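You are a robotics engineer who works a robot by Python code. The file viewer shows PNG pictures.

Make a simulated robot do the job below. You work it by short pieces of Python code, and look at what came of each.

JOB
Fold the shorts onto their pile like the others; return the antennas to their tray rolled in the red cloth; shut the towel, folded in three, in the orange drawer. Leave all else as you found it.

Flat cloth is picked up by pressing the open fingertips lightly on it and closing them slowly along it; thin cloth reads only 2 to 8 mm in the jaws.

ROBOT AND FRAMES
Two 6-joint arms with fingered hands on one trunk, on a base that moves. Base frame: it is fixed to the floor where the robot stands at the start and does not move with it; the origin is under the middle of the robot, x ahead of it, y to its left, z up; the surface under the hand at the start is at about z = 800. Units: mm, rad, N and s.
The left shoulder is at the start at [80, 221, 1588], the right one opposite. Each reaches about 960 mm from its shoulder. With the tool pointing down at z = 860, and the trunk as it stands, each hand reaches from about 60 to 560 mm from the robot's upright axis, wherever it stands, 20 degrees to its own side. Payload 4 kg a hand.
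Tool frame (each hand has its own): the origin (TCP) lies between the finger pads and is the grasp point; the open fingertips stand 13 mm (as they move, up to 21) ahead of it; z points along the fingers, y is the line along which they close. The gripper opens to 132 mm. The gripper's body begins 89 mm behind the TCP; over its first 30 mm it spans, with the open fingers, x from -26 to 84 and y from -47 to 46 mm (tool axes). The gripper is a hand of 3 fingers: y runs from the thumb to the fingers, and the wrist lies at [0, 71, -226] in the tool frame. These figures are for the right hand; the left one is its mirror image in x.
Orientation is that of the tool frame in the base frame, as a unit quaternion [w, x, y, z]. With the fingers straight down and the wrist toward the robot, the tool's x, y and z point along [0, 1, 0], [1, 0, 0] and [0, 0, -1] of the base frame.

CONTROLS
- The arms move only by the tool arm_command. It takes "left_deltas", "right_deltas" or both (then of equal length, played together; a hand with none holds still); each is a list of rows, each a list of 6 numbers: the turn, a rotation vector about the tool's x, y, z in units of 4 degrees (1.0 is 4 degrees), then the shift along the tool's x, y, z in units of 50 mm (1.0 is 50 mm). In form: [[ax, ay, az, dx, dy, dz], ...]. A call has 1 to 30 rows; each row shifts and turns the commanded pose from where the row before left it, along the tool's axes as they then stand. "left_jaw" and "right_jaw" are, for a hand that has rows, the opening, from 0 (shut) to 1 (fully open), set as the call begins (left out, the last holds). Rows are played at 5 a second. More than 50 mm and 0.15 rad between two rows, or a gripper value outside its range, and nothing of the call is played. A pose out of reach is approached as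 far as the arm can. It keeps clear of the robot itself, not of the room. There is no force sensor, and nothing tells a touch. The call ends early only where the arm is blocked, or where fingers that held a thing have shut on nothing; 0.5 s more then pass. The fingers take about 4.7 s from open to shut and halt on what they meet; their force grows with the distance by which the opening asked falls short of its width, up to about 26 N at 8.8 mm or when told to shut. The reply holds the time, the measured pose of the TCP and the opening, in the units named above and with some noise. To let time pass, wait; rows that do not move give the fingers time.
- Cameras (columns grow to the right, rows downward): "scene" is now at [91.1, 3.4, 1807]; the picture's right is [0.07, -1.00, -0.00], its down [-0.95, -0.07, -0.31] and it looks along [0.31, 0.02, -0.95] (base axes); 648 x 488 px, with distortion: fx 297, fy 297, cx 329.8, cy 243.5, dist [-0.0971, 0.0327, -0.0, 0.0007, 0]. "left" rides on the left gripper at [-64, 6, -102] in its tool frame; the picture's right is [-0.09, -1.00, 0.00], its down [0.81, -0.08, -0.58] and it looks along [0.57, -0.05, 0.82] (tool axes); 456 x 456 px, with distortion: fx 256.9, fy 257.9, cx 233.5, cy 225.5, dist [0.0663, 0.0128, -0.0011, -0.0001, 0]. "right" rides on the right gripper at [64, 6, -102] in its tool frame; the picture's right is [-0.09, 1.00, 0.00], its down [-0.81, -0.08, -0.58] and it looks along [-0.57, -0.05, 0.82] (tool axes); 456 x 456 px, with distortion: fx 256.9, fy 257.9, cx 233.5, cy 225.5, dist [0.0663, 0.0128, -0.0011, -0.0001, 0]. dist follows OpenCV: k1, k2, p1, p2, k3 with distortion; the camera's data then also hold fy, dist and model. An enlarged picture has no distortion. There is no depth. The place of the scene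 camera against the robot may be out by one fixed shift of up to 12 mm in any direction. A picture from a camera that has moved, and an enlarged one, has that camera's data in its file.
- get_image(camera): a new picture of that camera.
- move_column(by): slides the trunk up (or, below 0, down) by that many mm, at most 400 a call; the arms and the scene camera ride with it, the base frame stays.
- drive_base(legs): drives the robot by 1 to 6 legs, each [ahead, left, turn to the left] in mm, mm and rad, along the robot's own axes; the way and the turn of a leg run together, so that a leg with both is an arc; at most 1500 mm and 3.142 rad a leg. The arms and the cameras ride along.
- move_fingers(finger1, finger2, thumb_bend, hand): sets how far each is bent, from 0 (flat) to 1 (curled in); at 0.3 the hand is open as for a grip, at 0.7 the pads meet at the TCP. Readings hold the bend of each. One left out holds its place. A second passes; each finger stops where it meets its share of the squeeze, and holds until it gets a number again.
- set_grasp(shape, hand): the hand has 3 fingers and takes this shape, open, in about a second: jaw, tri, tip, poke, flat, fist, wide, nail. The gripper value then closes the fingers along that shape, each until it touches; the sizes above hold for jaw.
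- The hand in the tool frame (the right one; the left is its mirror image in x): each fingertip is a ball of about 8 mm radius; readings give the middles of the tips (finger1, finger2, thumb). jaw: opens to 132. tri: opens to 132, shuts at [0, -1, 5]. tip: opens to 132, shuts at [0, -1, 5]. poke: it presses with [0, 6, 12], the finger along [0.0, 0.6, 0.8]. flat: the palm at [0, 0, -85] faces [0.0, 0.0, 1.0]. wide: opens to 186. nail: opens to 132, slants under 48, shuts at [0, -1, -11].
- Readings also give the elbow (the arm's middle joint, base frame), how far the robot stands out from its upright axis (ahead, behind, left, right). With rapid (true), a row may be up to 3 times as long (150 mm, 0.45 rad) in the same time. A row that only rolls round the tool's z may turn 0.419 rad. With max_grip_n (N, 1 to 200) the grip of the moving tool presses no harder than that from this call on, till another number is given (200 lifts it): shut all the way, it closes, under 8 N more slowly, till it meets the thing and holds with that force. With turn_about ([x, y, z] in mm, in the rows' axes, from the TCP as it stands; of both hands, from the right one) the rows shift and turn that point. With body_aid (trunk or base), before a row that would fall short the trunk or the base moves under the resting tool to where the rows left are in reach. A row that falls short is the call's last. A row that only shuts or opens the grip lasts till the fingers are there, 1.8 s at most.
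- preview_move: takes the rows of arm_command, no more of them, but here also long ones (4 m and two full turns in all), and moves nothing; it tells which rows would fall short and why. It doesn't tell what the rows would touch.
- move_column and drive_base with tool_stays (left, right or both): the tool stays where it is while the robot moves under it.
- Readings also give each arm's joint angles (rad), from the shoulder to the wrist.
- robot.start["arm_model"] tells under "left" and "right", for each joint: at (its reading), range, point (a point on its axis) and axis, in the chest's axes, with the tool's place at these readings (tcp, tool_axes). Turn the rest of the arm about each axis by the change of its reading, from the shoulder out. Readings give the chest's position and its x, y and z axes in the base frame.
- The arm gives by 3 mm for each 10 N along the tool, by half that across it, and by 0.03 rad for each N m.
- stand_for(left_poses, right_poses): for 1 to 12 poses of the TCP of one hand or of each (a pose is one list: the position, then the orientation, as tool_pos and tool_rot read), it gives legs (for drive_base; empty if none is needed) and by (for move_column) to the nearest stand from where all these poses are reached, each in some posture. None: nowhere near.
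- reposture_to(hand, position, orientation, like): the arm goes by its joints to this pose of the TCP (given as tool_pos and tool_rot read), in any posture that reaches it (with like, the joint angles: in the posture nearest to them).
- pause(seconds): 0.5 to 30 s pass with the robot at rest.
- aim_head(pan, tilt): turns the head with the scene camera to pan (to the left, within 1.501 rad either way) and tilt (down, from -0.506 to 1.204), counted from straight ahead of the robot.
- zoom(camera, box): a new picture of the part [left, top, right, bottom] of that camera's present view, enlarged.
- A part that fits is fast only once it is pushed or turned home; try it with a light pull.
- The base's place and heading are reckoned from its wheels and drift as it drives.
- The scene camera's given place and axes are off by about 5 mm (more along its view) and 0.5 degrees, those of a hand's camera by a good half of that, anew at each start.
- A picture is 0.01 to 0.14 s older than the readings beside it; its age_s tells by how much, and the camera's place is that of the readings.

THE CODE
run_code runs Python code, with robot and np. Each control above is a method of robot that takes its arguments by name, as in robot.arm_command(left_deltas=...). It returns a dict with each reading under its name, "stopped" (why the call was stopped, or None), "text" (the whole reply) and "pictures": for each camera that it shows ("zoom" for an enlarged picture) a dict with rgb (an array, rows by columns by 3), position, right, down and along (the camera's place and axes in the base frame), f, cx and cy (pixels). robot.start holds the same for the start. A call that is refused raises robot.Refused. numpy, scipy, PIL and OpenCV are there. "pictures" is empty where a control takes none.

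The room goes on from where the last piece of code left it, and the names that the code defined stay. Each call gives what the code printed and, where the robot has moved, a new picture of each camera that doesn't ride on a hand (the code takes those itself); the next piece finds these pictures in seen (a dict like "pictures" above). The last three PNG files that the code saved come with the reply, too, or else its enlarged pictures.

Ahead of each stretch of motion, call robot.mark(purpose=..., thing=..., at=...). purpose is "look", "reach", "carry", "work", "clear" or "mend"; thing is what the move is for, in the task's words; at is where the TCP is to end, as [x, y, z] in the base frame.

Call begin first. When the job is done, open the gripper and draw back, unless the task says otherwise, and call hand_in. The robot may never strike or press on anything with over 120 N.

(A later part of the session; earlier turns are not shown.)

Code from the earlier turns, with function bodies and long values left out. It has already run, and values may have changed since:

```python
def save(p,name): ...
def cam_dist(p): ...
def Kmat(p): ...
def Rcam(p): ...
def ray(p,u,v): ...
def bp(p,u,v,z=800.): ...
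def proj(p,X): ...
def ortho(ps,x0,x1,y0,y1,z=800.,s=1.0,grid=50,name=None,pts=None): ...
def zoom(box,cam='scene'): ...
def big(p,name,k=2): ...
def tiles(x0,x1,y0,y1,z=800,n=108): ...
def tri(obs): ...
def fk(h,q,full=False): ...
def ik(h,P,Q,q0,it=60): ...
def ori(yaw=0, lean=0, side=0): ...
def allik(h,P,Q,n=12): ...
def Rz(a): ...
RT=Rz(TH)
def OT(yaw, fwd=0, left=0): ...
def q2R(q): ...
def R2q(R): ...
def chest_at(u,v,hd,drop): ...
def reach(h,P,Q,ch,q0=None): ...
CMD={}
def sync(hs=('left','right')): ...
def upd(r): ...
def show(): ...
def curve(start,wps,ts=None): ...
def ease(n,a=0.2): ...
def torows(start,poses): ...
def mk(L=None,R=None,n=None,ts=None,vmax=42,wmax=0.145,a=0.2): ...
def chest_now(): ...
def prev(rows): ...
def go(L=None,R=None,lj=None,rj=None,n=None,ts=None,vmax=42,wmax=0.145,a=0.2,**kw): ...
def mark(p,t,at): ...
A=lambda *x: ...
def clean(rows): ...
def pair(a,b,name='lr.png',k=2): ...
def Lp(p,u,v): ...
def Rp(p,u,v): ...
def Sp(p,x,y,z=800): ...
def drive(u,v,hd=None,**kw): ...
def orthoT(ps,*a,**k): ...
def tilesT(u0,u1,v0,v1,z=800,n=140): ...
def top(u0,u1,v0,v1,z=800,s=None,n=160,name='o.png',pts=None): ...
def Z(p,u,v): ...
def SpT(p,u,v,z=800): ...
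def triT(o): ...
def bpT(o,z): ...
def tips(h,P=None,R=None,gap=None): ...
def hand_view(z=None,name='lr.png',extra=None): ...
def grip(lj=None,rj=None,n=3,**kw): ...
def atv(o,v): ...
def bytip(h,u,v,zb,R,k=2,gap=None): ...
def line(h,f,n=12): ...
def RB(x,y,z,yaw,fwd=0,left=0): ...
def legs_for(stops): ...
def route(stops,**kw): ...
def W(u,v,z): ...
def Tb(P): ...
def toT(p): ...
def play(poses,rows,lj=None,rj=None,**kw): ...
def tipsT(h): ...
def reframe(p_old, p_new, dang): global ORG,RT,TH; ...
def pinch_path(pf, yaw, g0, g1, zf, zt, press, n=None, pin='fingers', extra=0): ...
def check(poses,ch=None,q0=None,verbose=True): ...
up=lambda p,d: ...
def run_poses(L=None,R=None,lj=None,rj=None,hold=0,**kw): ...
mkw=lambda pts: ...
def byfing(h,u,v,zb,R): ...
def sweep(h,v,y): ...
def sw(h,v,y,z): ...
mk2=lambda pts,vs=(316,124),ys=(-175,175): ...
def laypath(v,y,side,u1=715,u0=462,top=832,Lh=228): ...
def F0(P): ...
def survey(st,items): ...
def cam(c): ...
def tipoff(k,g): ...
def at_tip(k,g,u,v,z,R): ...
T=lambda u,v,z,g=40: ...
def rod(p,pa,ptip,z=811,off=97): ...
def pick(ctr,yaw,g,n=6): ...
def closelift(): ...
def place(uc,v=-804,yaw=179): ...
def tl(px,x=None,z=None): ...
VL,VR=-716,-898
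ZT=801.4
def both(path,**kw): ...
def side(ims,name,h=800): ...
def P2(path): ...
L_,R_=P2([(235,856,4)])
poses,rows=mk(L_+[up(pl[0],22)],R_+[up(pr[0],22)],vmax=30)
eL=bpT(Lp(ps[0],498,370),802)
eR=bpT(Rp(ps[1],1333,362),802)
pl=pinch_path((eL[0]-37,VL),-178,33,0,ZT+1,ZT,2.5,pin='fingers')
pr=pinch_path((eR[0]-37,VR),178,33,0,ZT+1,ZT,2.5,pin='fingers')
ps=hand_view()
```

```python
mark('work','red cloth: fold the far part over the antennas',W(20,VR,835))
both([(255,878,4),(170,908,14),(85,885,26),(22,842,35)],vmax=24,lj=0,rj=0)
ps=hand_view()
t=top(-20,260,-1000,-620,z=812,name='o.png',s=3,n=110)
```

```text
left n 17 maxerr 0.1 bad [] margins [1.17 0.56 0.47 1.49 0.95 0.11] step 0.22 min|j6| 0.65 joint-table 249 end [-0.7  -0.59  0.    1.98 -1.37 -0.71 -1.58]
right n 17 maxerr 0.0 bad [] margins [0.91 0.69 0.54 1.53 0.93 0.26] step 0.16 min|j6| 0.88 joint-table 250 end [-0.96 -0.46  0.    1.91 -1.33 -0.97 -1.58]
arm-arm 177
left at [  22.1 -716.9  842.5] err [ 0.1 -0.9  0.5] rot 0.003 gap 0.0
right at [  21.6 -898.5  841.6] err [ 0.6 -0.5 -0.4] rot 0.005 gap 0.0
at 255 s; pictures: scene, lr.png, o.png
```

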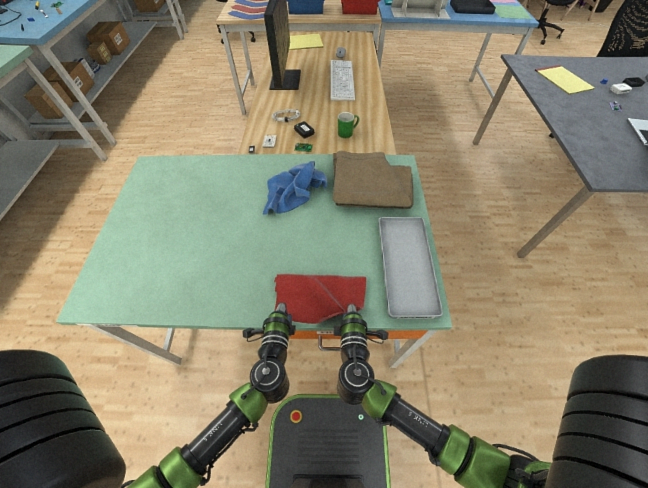

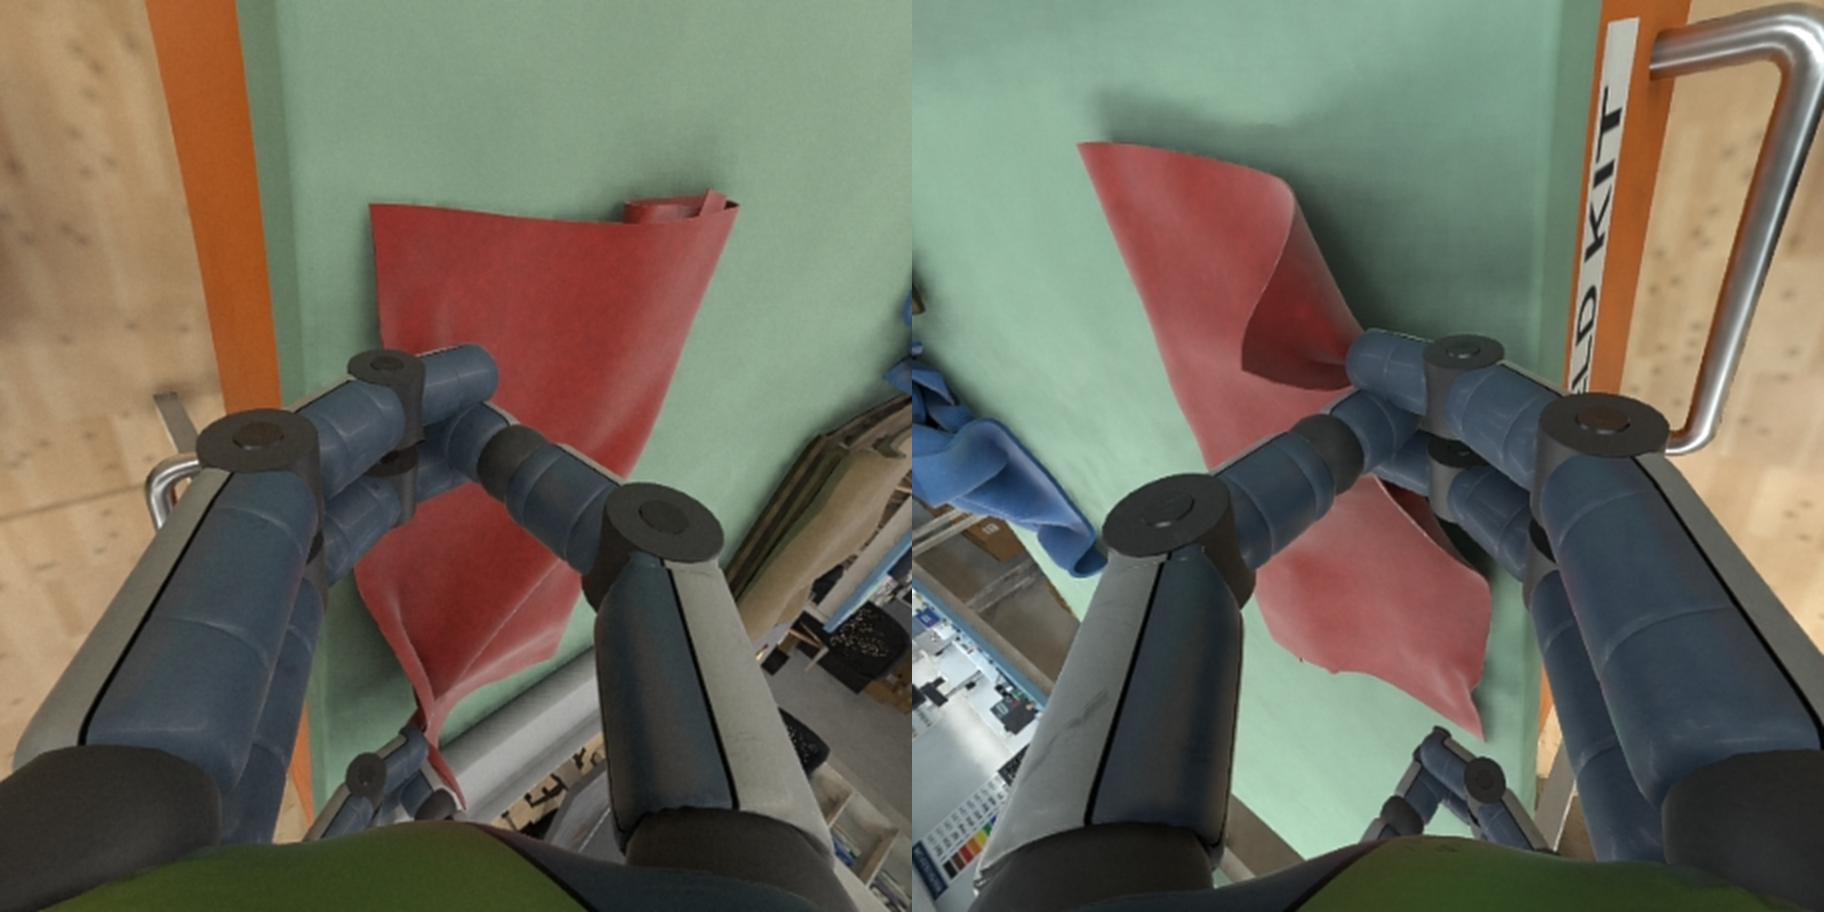

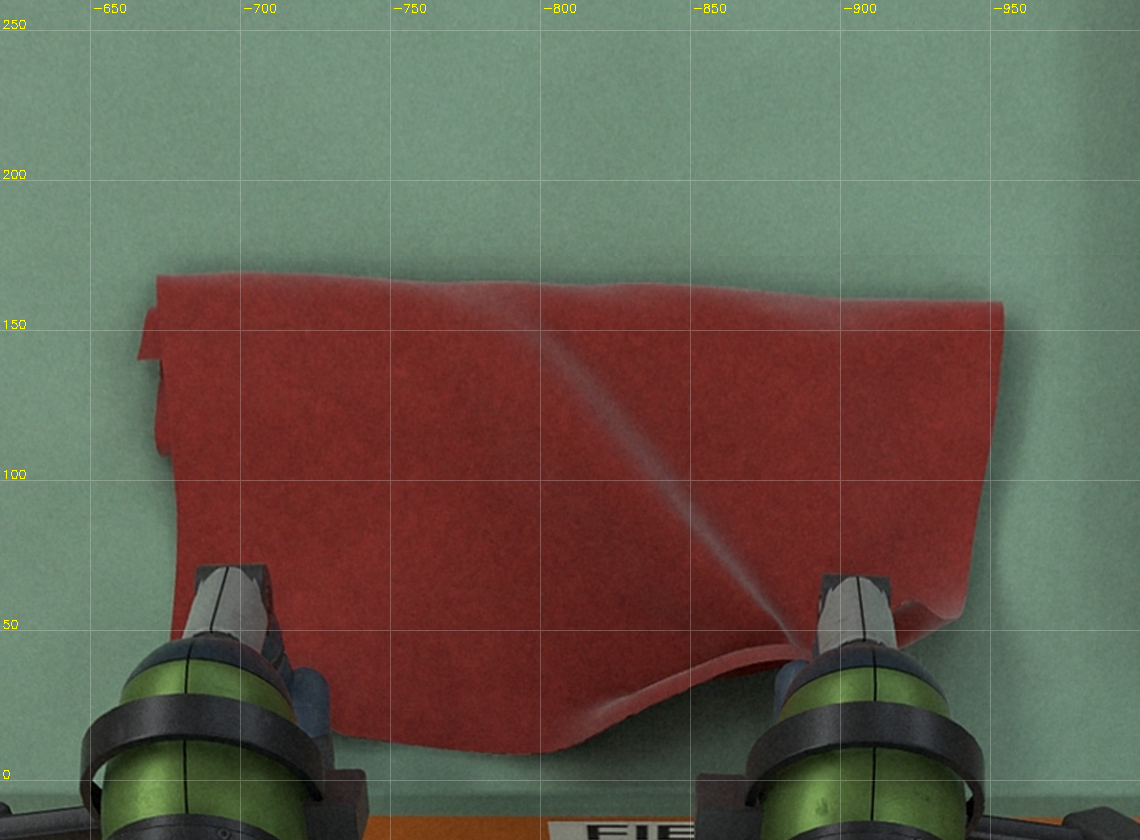

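```python
mark('clear','far edge of the red cloth',W(5,VR,835))
L_=[(W(u,VL-2*i,z),OT(-178,f)) for i,(u,z,f) in enumerate([(22,843,34),(23,845,32),(25,847,30),(28,850,27),(33,853,24)])]
R_=[(W(u,VR,z),OT(178,f)) for u,z,f in [(17,835,35),(12,830,34),(8,831,32),(3,835,29),(0,844,25)]]
run_poses(L_,R_,lj=66,rj=66)
VL,VR=-726,-878
mark('reach','bundle of antennas',W(136,VR,815))
Lw=[(W(85,VL,868),OT(-178,12)),(W(140,VL,846),OT(-178,0))]; Rw=[(W(60,VR-8,872),OT(178,12)),(W(134,VR,846),OT(178,0))]
poses,rows=mk(Lw,Rw,vmax=30,wmax=.1); check(poses)
if clean(rows): play(poses,rows)
ps=hand_view(803)
t=top(-20,260,-1000,-620,z=812,name='o.png',s=3,n=110)
```

```text
left at [  33.  -725.1  852.7] err [-0.  -1.1 -0.3] rot 0.003 gap 66.4
right at [ 2.000e-01 -8.991e+02  8.432e+02] err [ 0.2 -1.1 -0.8] rot 0.005 gap 66.4
left n 7 maxerr 0.1 bad [] margins [1.32 0.68 0.49 2.1  0.9  0.23] step 0.19 min|j6| 0.76 joint-table 264 end [-0.3  -0.02  0.    1.79 -0.24 -1.11 -2.78]
right n 7 maxerr 0.1 bad [] margins [1.   0.72 0.51 1.89 0.85 0.43] step 0.20 min|j6| 0.99 joint-table 272 end [-0.49  0.04  0.    1.72 -0.36 -1.16 -2.58]
arm-arm 147
left at [ 140.5 -726.7  845.6] err [ 0.5 -0.7 -0.4] rot 0.004 gap 66.4
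right at [ 134.6 -878.6  845.6] err [ 0.6 -0.6 -0.4] rot 0.004 gap 66.6
at 258 s; pictures: scene, lr.png, o.png
```

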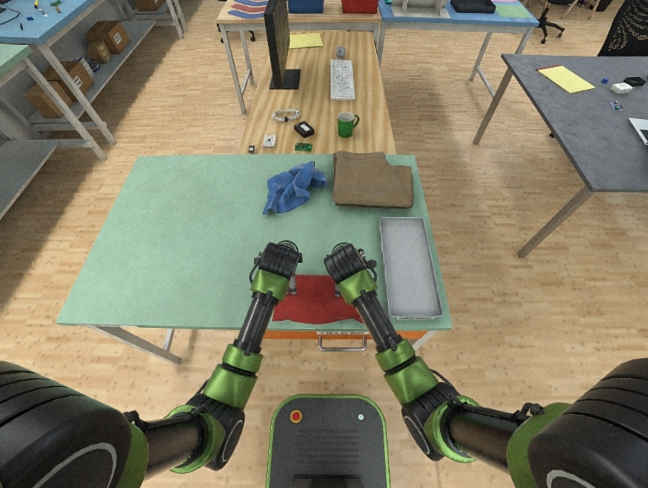

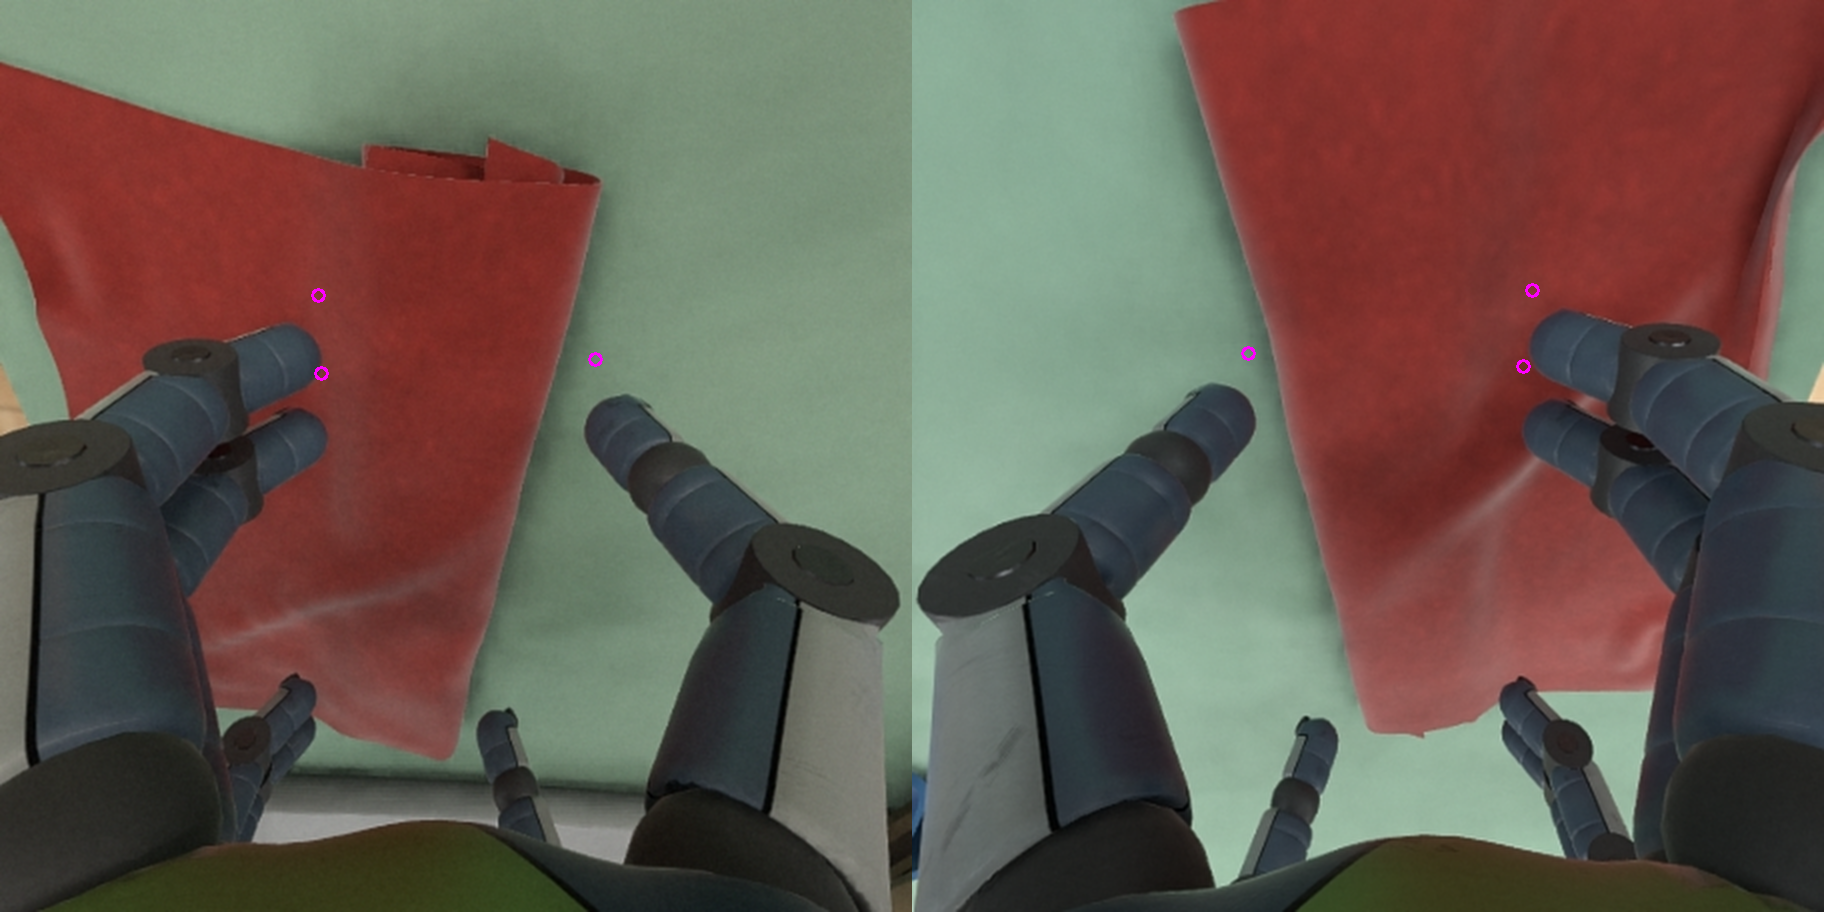

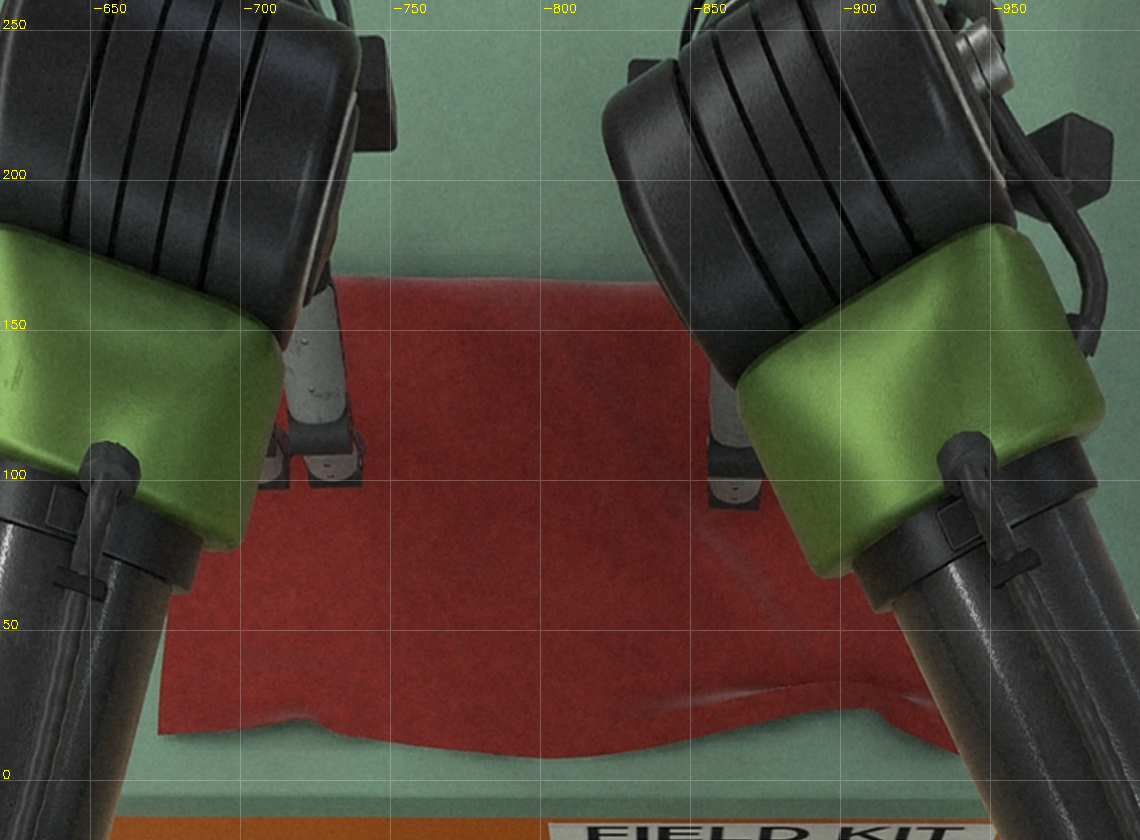

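```python
go([(W(142,VL,814.3),OT(-179.5))],[(W(137.5,VR,814.3),OT(178))],n=4)
print(tipsT('left'),tipsT('right'))
run_poses([CMD['left']]*9,[CMD['right']]*9,lj=0,rj=0,max_grip_n=16)
print(tipsT('left'),tipsT('right'))
ps=hand_view()
```

```text
left at [ 142.7 -726.8  815.1] err [ 0.7 -0.8  0.8] rot 0.004 gap 66.4
right at [ 138.9 -878.7  814.8] err [ 1.4 -0.7  0.5] rot 0.004 gap 66.9
[[ 102.4 -714.6  808.9]
 [ 101.5 -739.   808.2]
 [ 184.7 -725.7  811.4]] [[  97.1 -888.7  810. ]
 [  98.2 -864.6  809.7]
 [ 182.  -880.6  810.1]]
left at [ 142.4 -726.7  815.7] err [ 0.4 -0.7  1.4] rot 0.005 gap 22.7
right at [ 139.1 -878.3  815.1] err [ 1.6 -0.3  0.8] rot 0.007 gap 23.0
[[ 136.3 -714.3  810.7]
 [ 135.  -738.3  811. ]
 [ 173.5 -726.7  812.8]] [[ 123.  -888.8  809.4]
 [ 124.5 -866.3  809.6]
 [ 160.9 -879.3  812.2]]
at 265 s; pictures: scene, lr.png
```

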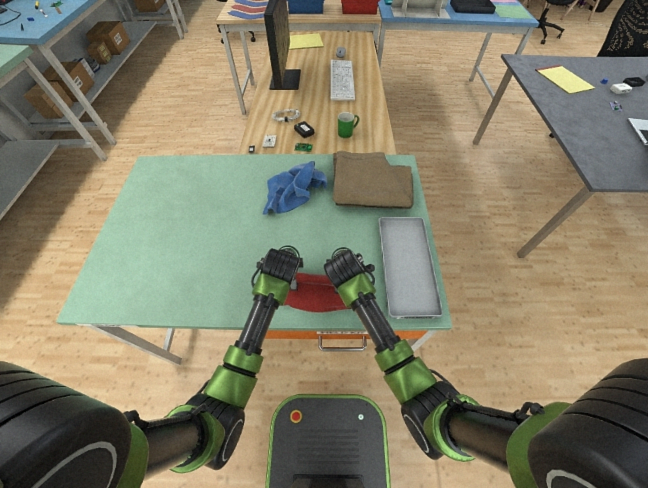

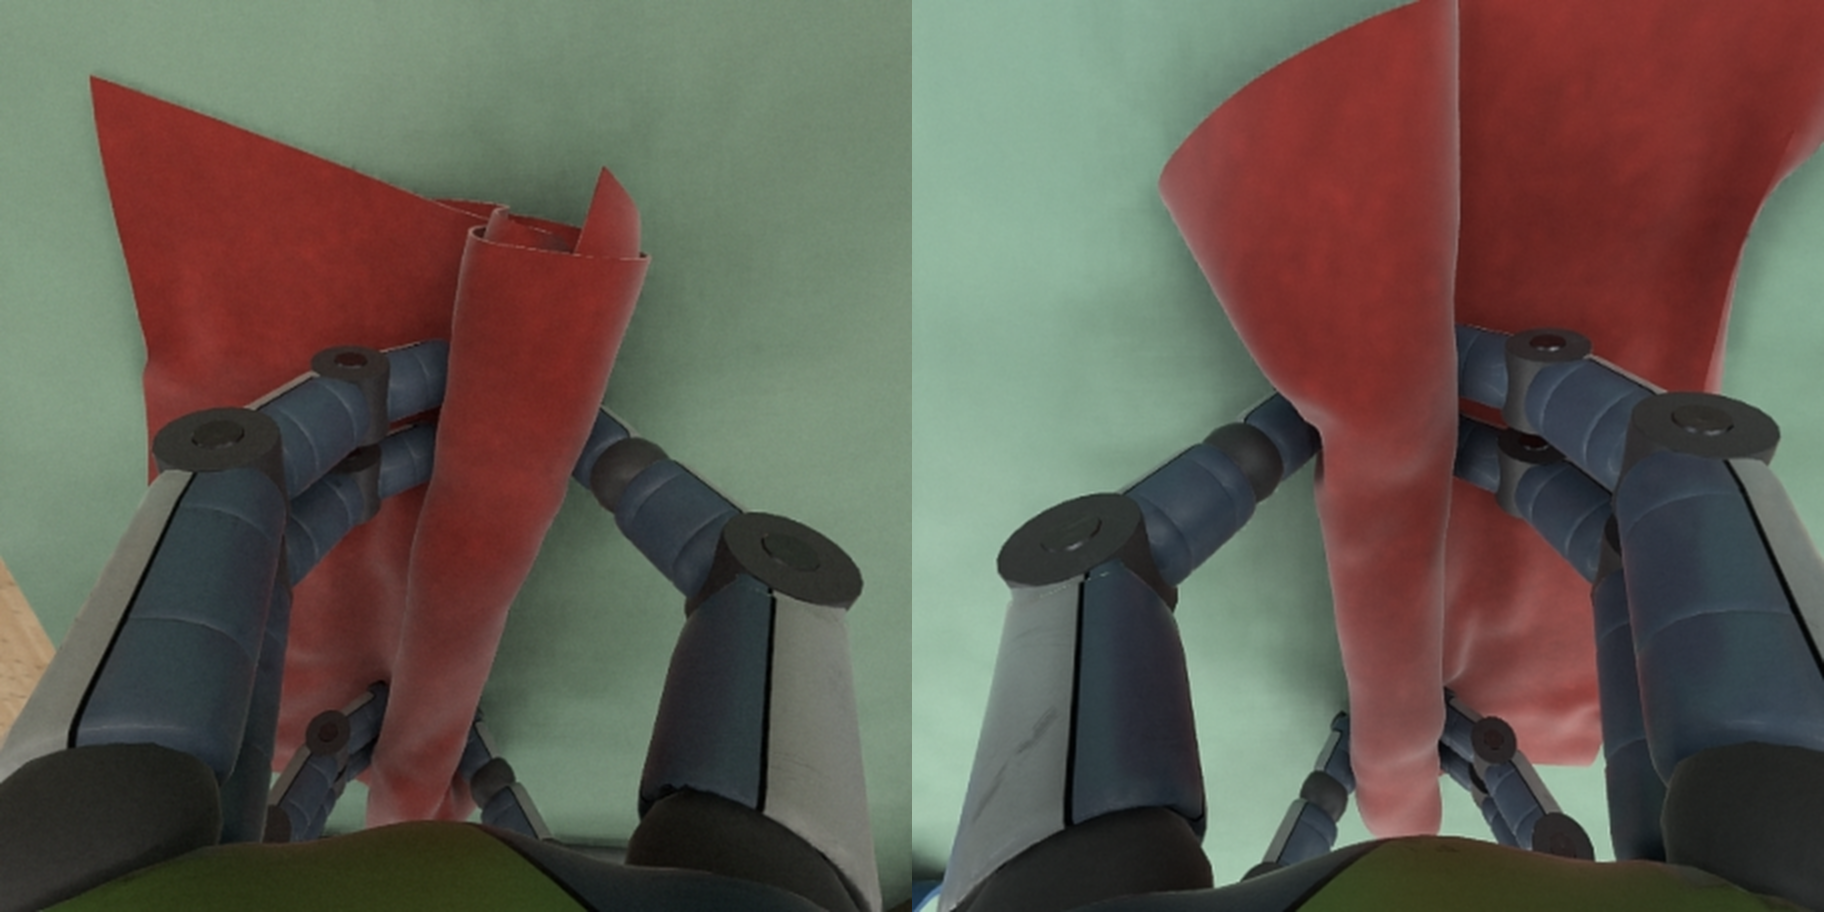

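```python
mark('work','red cloth: wind the loose end under the roll',W(115,VR,818))
l0,r0=CMD['left'],CMD['right']
def dl(p,du,dz,dv=0): return (p[0]+RT@A(du,dv,dz),p[1])
path=[(8,18),(50,72),(92,112)]
poses,rows=mk([dl(l0,*d) for d in path],[dl(r0,*d) for d in path],vmax=22); check(poses)
if clean(rows): play(poses,rows,lj=0,rj=0)
ps=hand_view()
big(zoom([230,200,410,340]),'a.png',1.5)
```

```text
left n 8 maxerr 0.1 bad [] margins [1.58 1.14 0.82 2.64 0.74 0.1 ] step 0.05 min|j6| 1.04 joint-table 249 end [-0.23  0.25  0.    1.69 -0.16 -1.26 -2.9 ]
right n 8 maxerr 0.1 bad [] margins [1.39 1.2  0.89 2.5  0.73 0.28] step 0.05 min|j6| 1.09 joint-table 249 end [-0.39  0.3   0.    1.62 -0.28 -1.28 -2.72]
arm-arm 149
left at [ 234.3 -726.5  926.8] err [ 0.3 -0.5  0.5] rot 0.003 gap 11.5
right at [ 230.5 -878.5  925.8] err [ 1.  -0.5 -0.5] rot 0.003 gap 13.2
at 270 s; pictures: scene, lr.png, a.png
```

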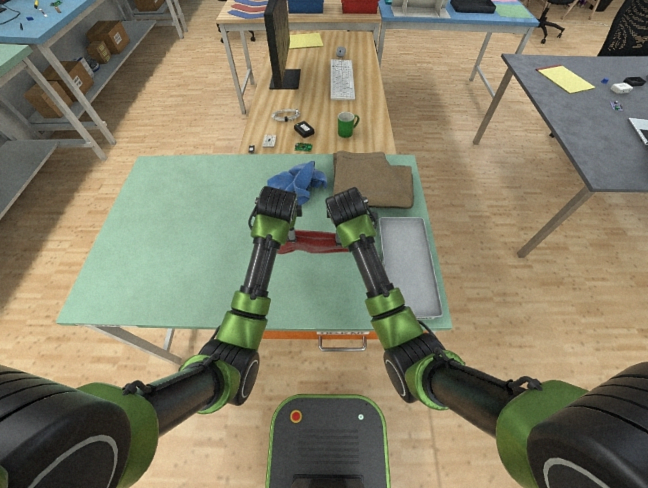

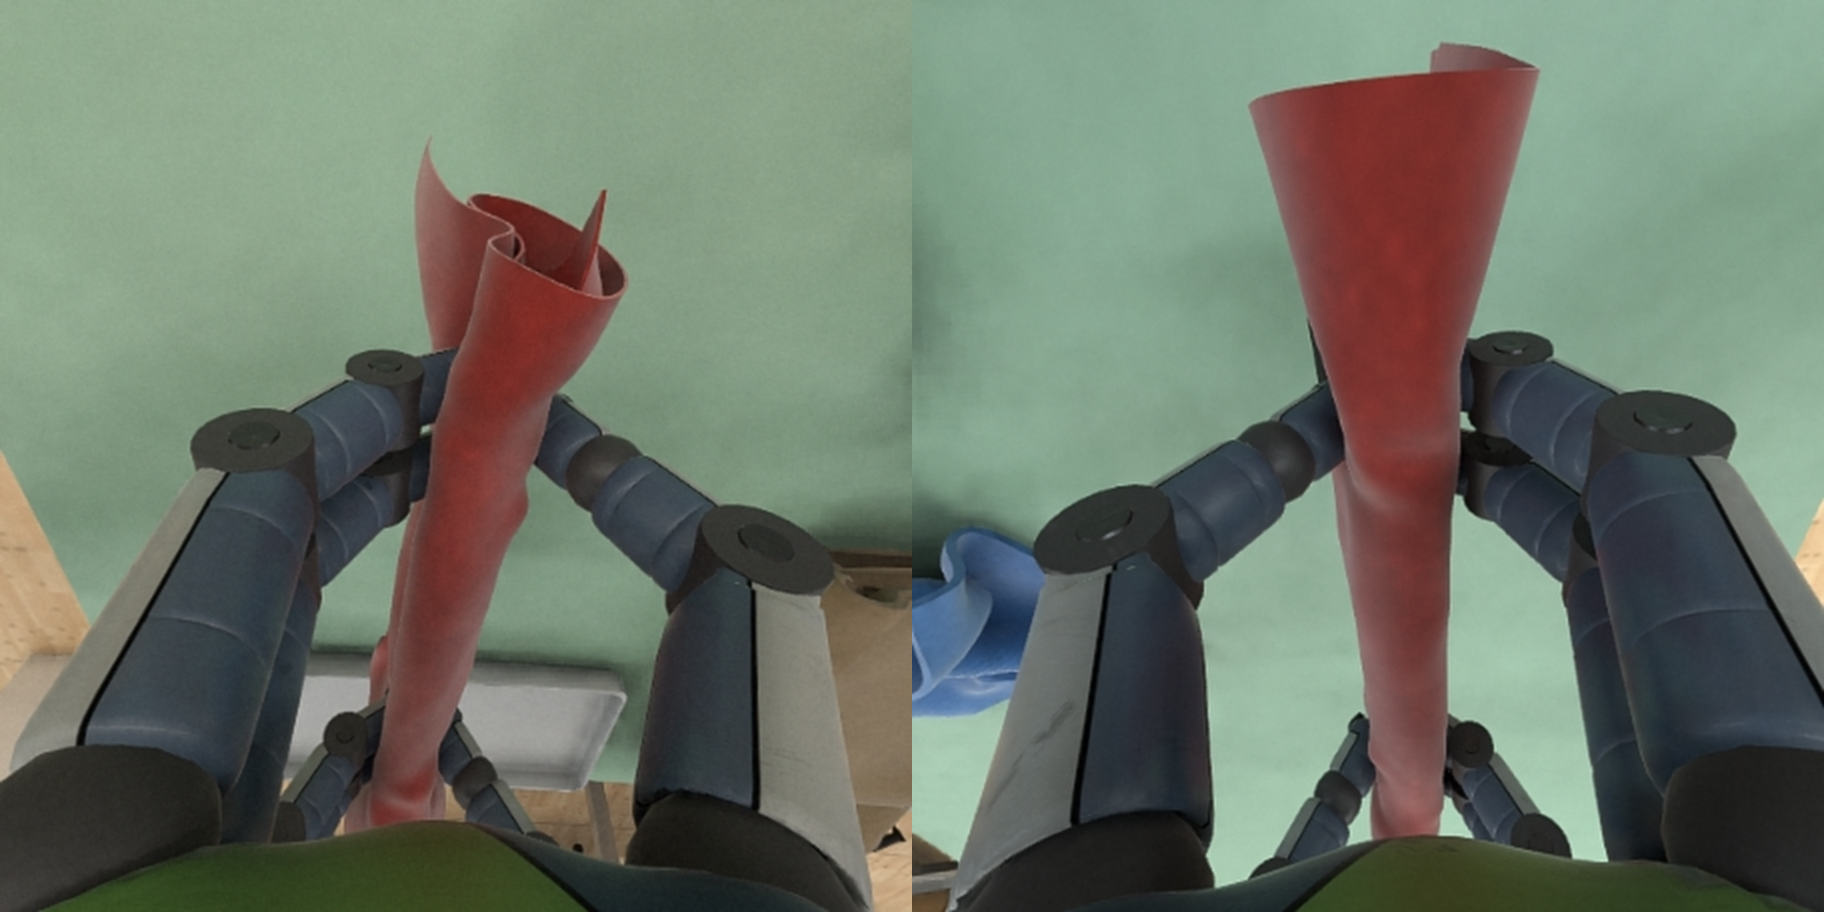

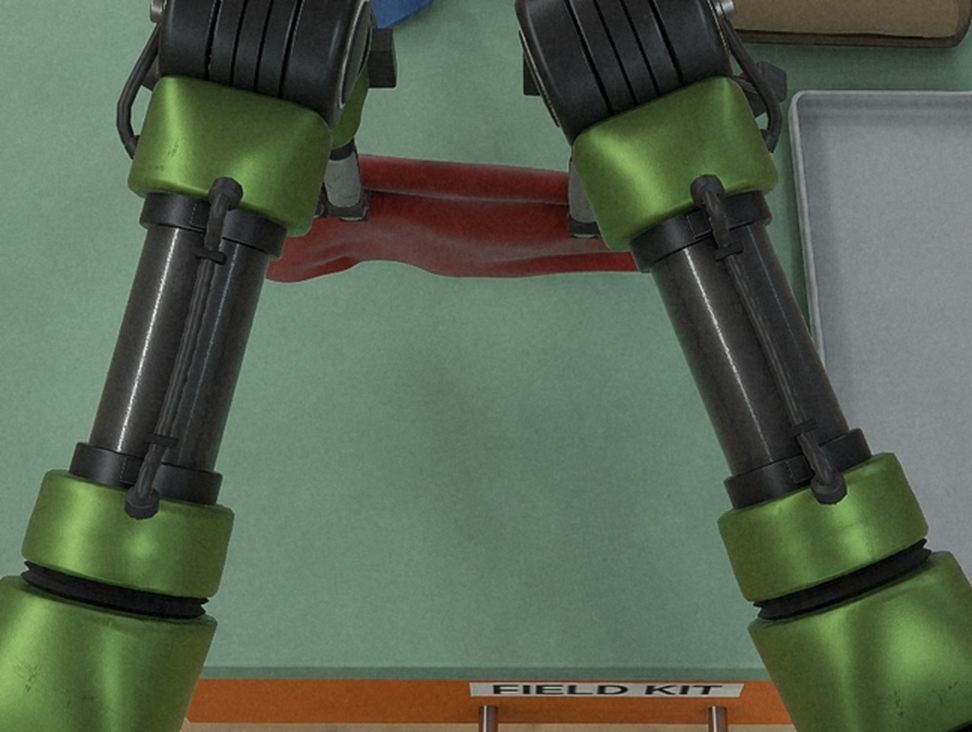

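```python
a=zoom([160,110,280,260],'right'); b=zoom([195,55,335,195],'left')
side([b,a],'a.png',800)
side([zoom([265,215,325,275]),zoom([315,215,375,275])],'b.png',800)
print(tipsT('left'),tipsT('right'))
```

```text
[[ 234.8 -714.8  922.1]
 [ 234.  -738.5  922.1]
 [ 257.4 -726.3  923.6]] [[ 222.3 -890.1  921.6]
 [ 224.1 -866.4  922.2]
 [ 244.3 -879.1  924.3]]
at 275 s; pictures: a.png
```

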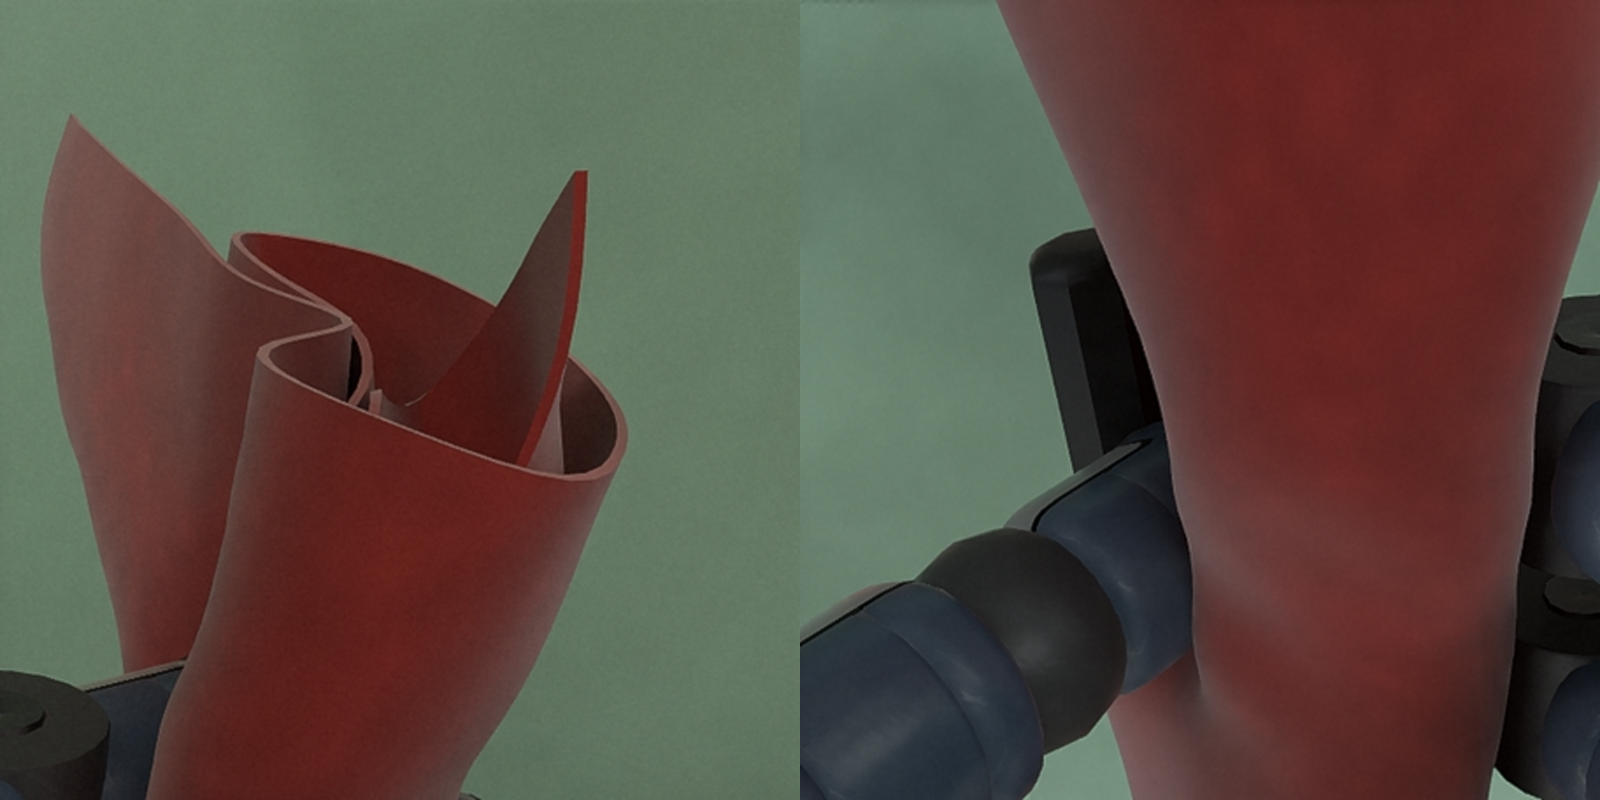

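```python
a=zoom([160,130,260,230],'right'); b=zoom([150,290,270,410],'left')
side([b,a],'a.png',800)
big(zoom([270,215,370,275]),'b.png',2)
```

```text
at 281 s; pictures: a.png, b.png
```

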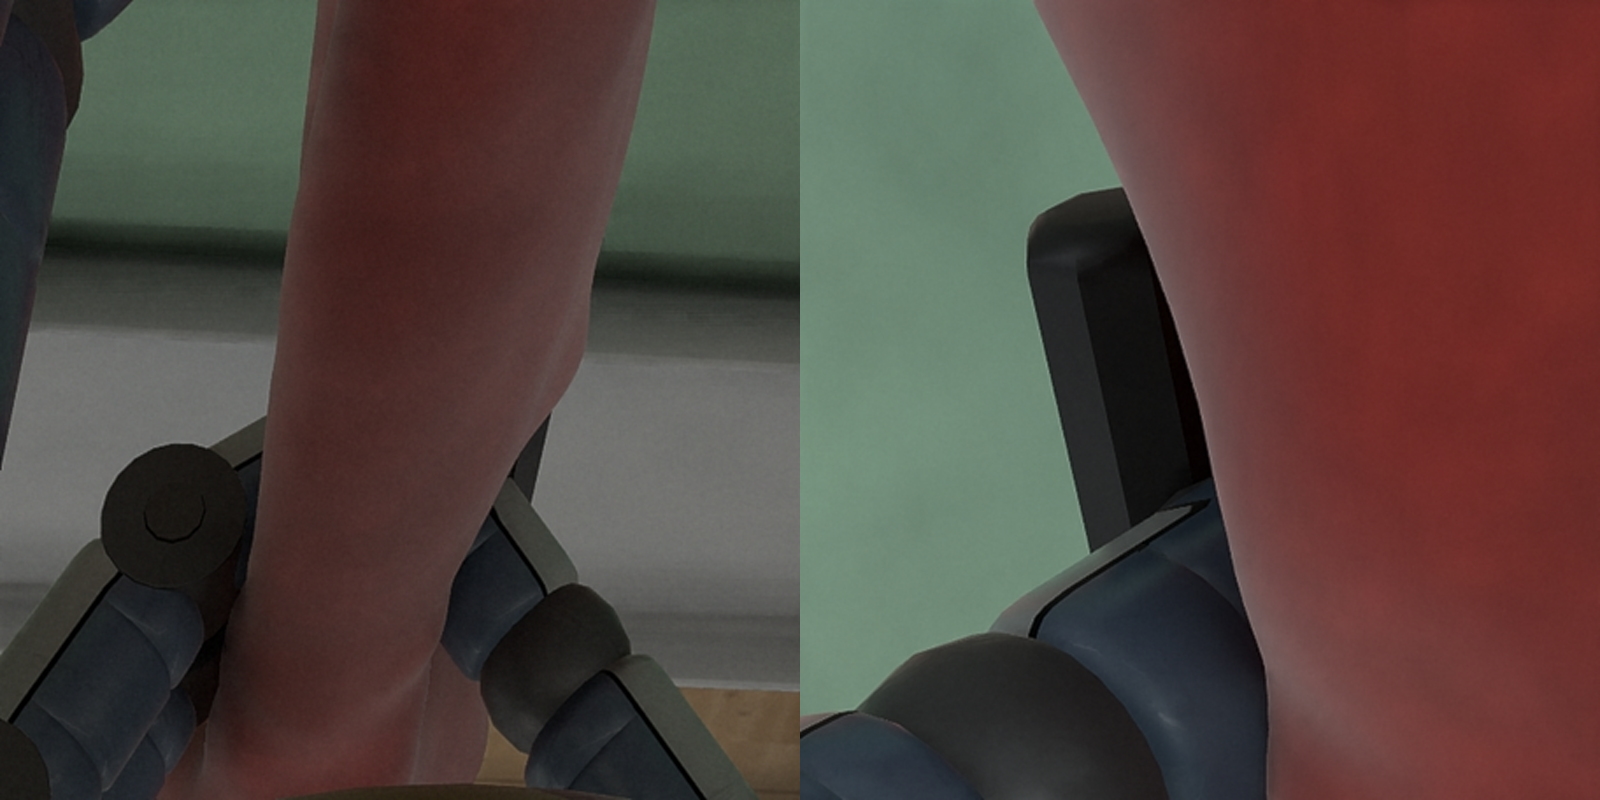

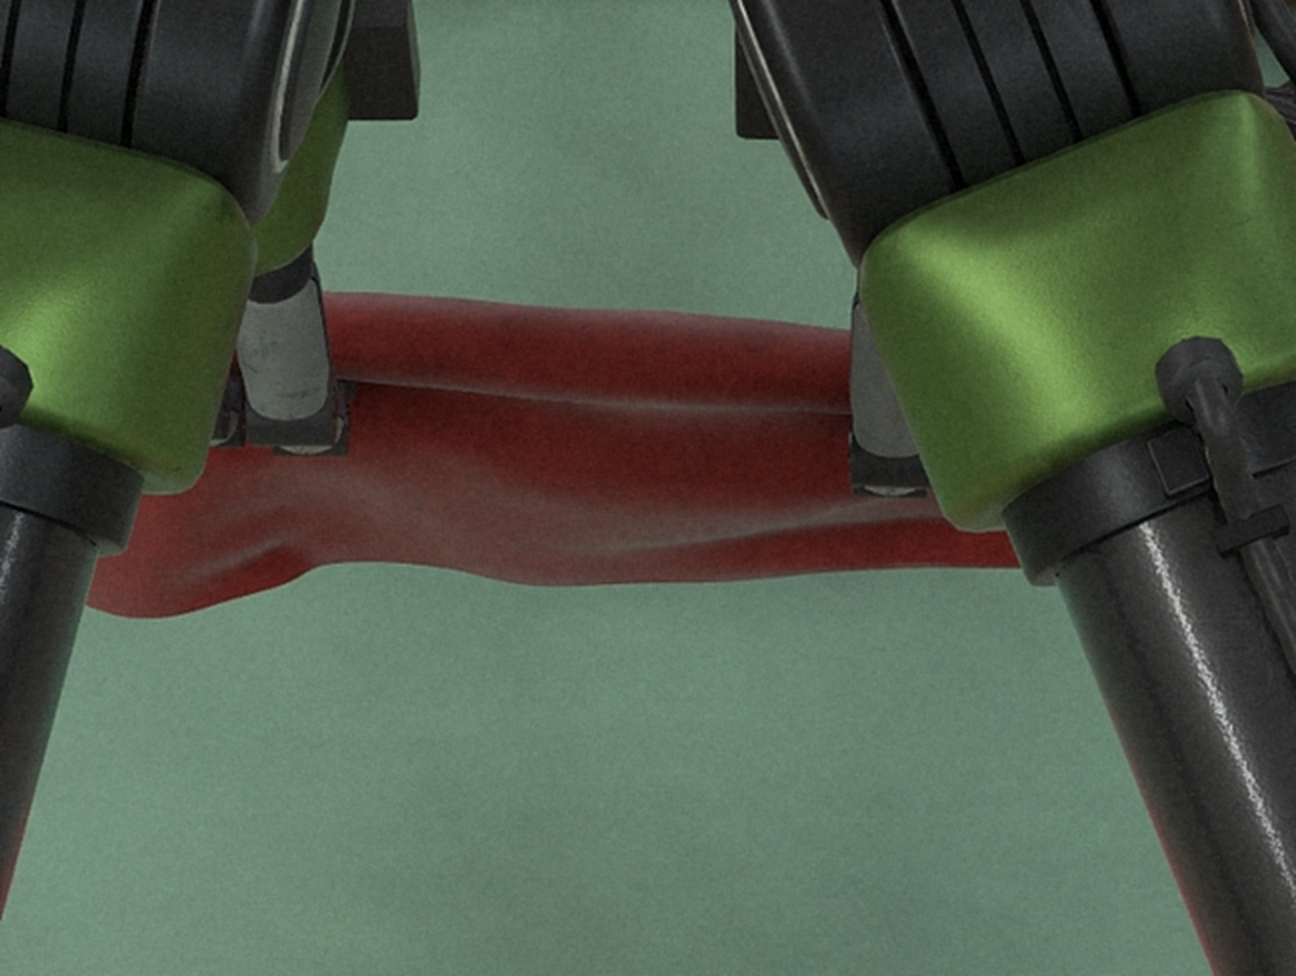

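```python
path=[(62,84),(10,40),(-28,15)]
poses,rows=mk([dl(l0,*d) for d in path],[dl(r0,d[0]+4,d[1]) for d in path],vmax=24); check(poses)
play(poses,rows,lj=0,rj=0)
l1,r1=CMD['left'],CMD['right']
run_poses([dl(l1,0,-1),dl(l1,0,-2),dl(l1,0,-2),dl(l1,0,-1),dl(l1,0,0),dl(l1,0,0)],[dl(r1,0,-1),dl(r1,0,-2),dl(r1,0,-2),dl(r1,0,-1),dl(r1,0,0),dl(r1,0,0)],lj=55,rj=55,max_grip_n=200)
print(tipsT('left'),tipsT('right'))
ps=hand_view()
t=top(20,260,-1000,-620,z=812,name='o.png',s=3,n=110)
```

```text
left n 8 maxerr 0.1 bad [] margins [1.55 1.05 0.74 2.63 0.75 0.1 ] step 0.05 min|j6| 1.07 joint-table 255 end [-0.32 -0.1   0.    1.82 -0.24 -1.07 -2.77]
right n 8 maxerr 0.1 bad [] margins [1.35 1.14 0.83 2.48 0.74 0.29] step 0.05 min|j6| 1.13 joint-table 255 end [-0.52 -0.02  0.    1.74 -0.38 -1.13 -2.53]
arm-arm 149
left at [ 114.2 -726.4  829.9] err [ 0.2 -0.4  0.6] rot 0.005 gap 8.7
right at [ 114.3 -878.6  828. ] err [ 0.8 -0.6 -1.3] rot 0.005 gap 8.7
left at [ 114.4 -726.7  828.9] err [ 0.4 -0.7 -0.4] rot 0.005 gap 55.2
right at [ 114.4 -878.6  828. ] err [ 0.9 -0.6 -1.3] rot 0.003 gap 54.9
[[  79.3 -715.   824.5]
 [  78.4 -739.3  824.3]
 [ 151.5 -726.6  825.1]] [[  79.3 -889.1  822.3]
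 [  78.3 -864.6  821.1]
 [ 151.5 -880.3  824.1]]
at 289 s; pictures: scene, lr.png, o.png
```

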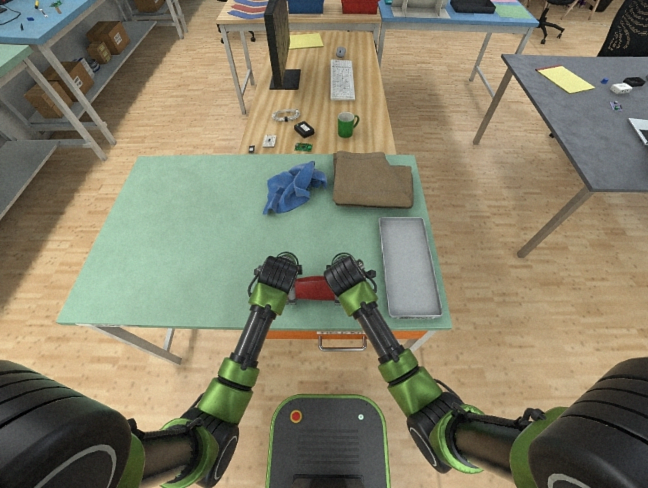

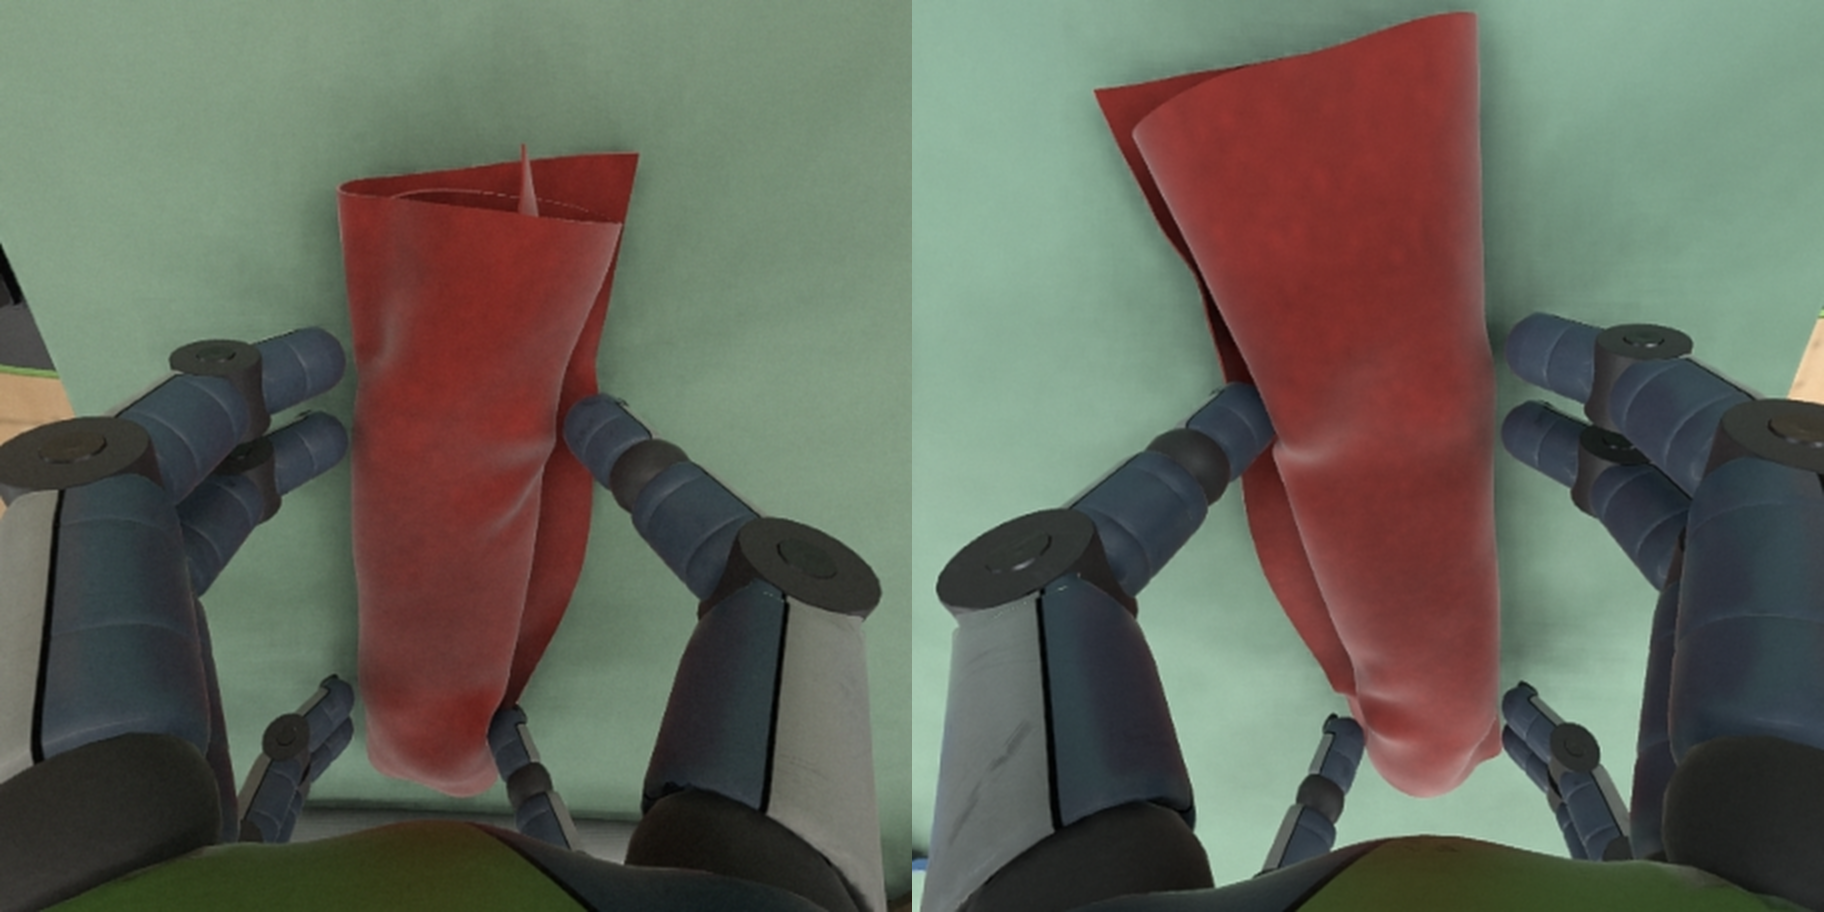

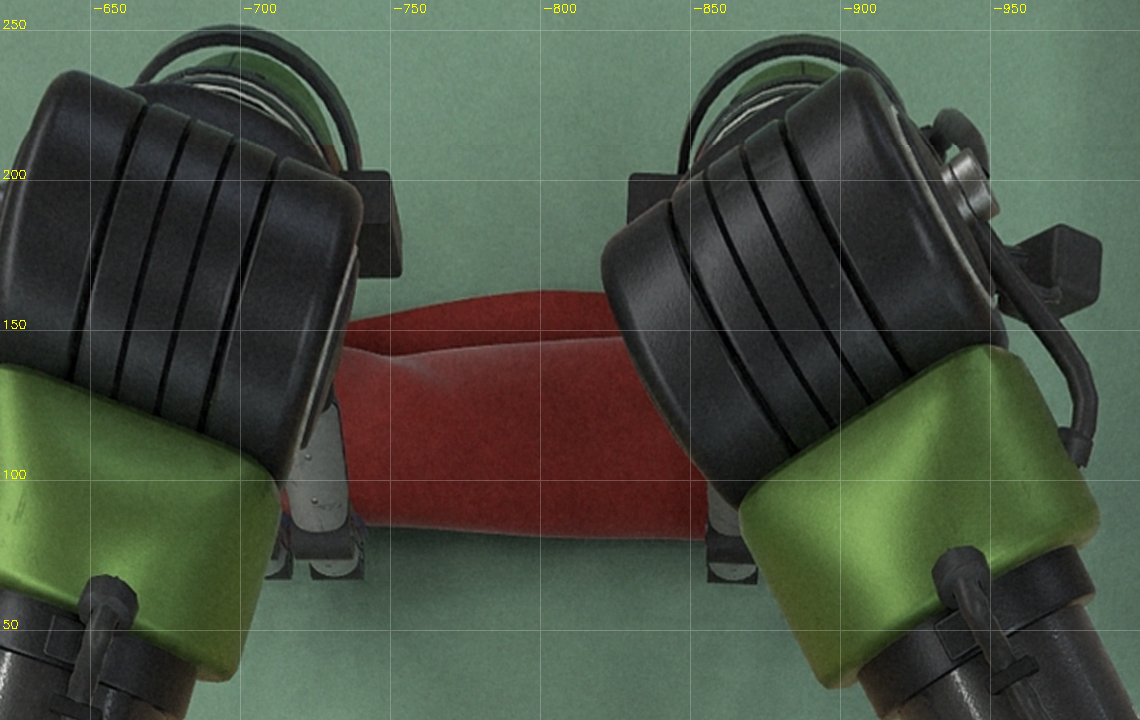

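```python
a=zoom([80,30,260,210],'right'); b=zoom([155,55,335,235],'left')
side([b,a],'a.png',900)
a=zoom([120,110,220,210],'right'); b=zoom([160,300,280,420],'left')
side([b,a],'b.png',900)
```

```text
at 289 s; pictures: a.png, b.png
```

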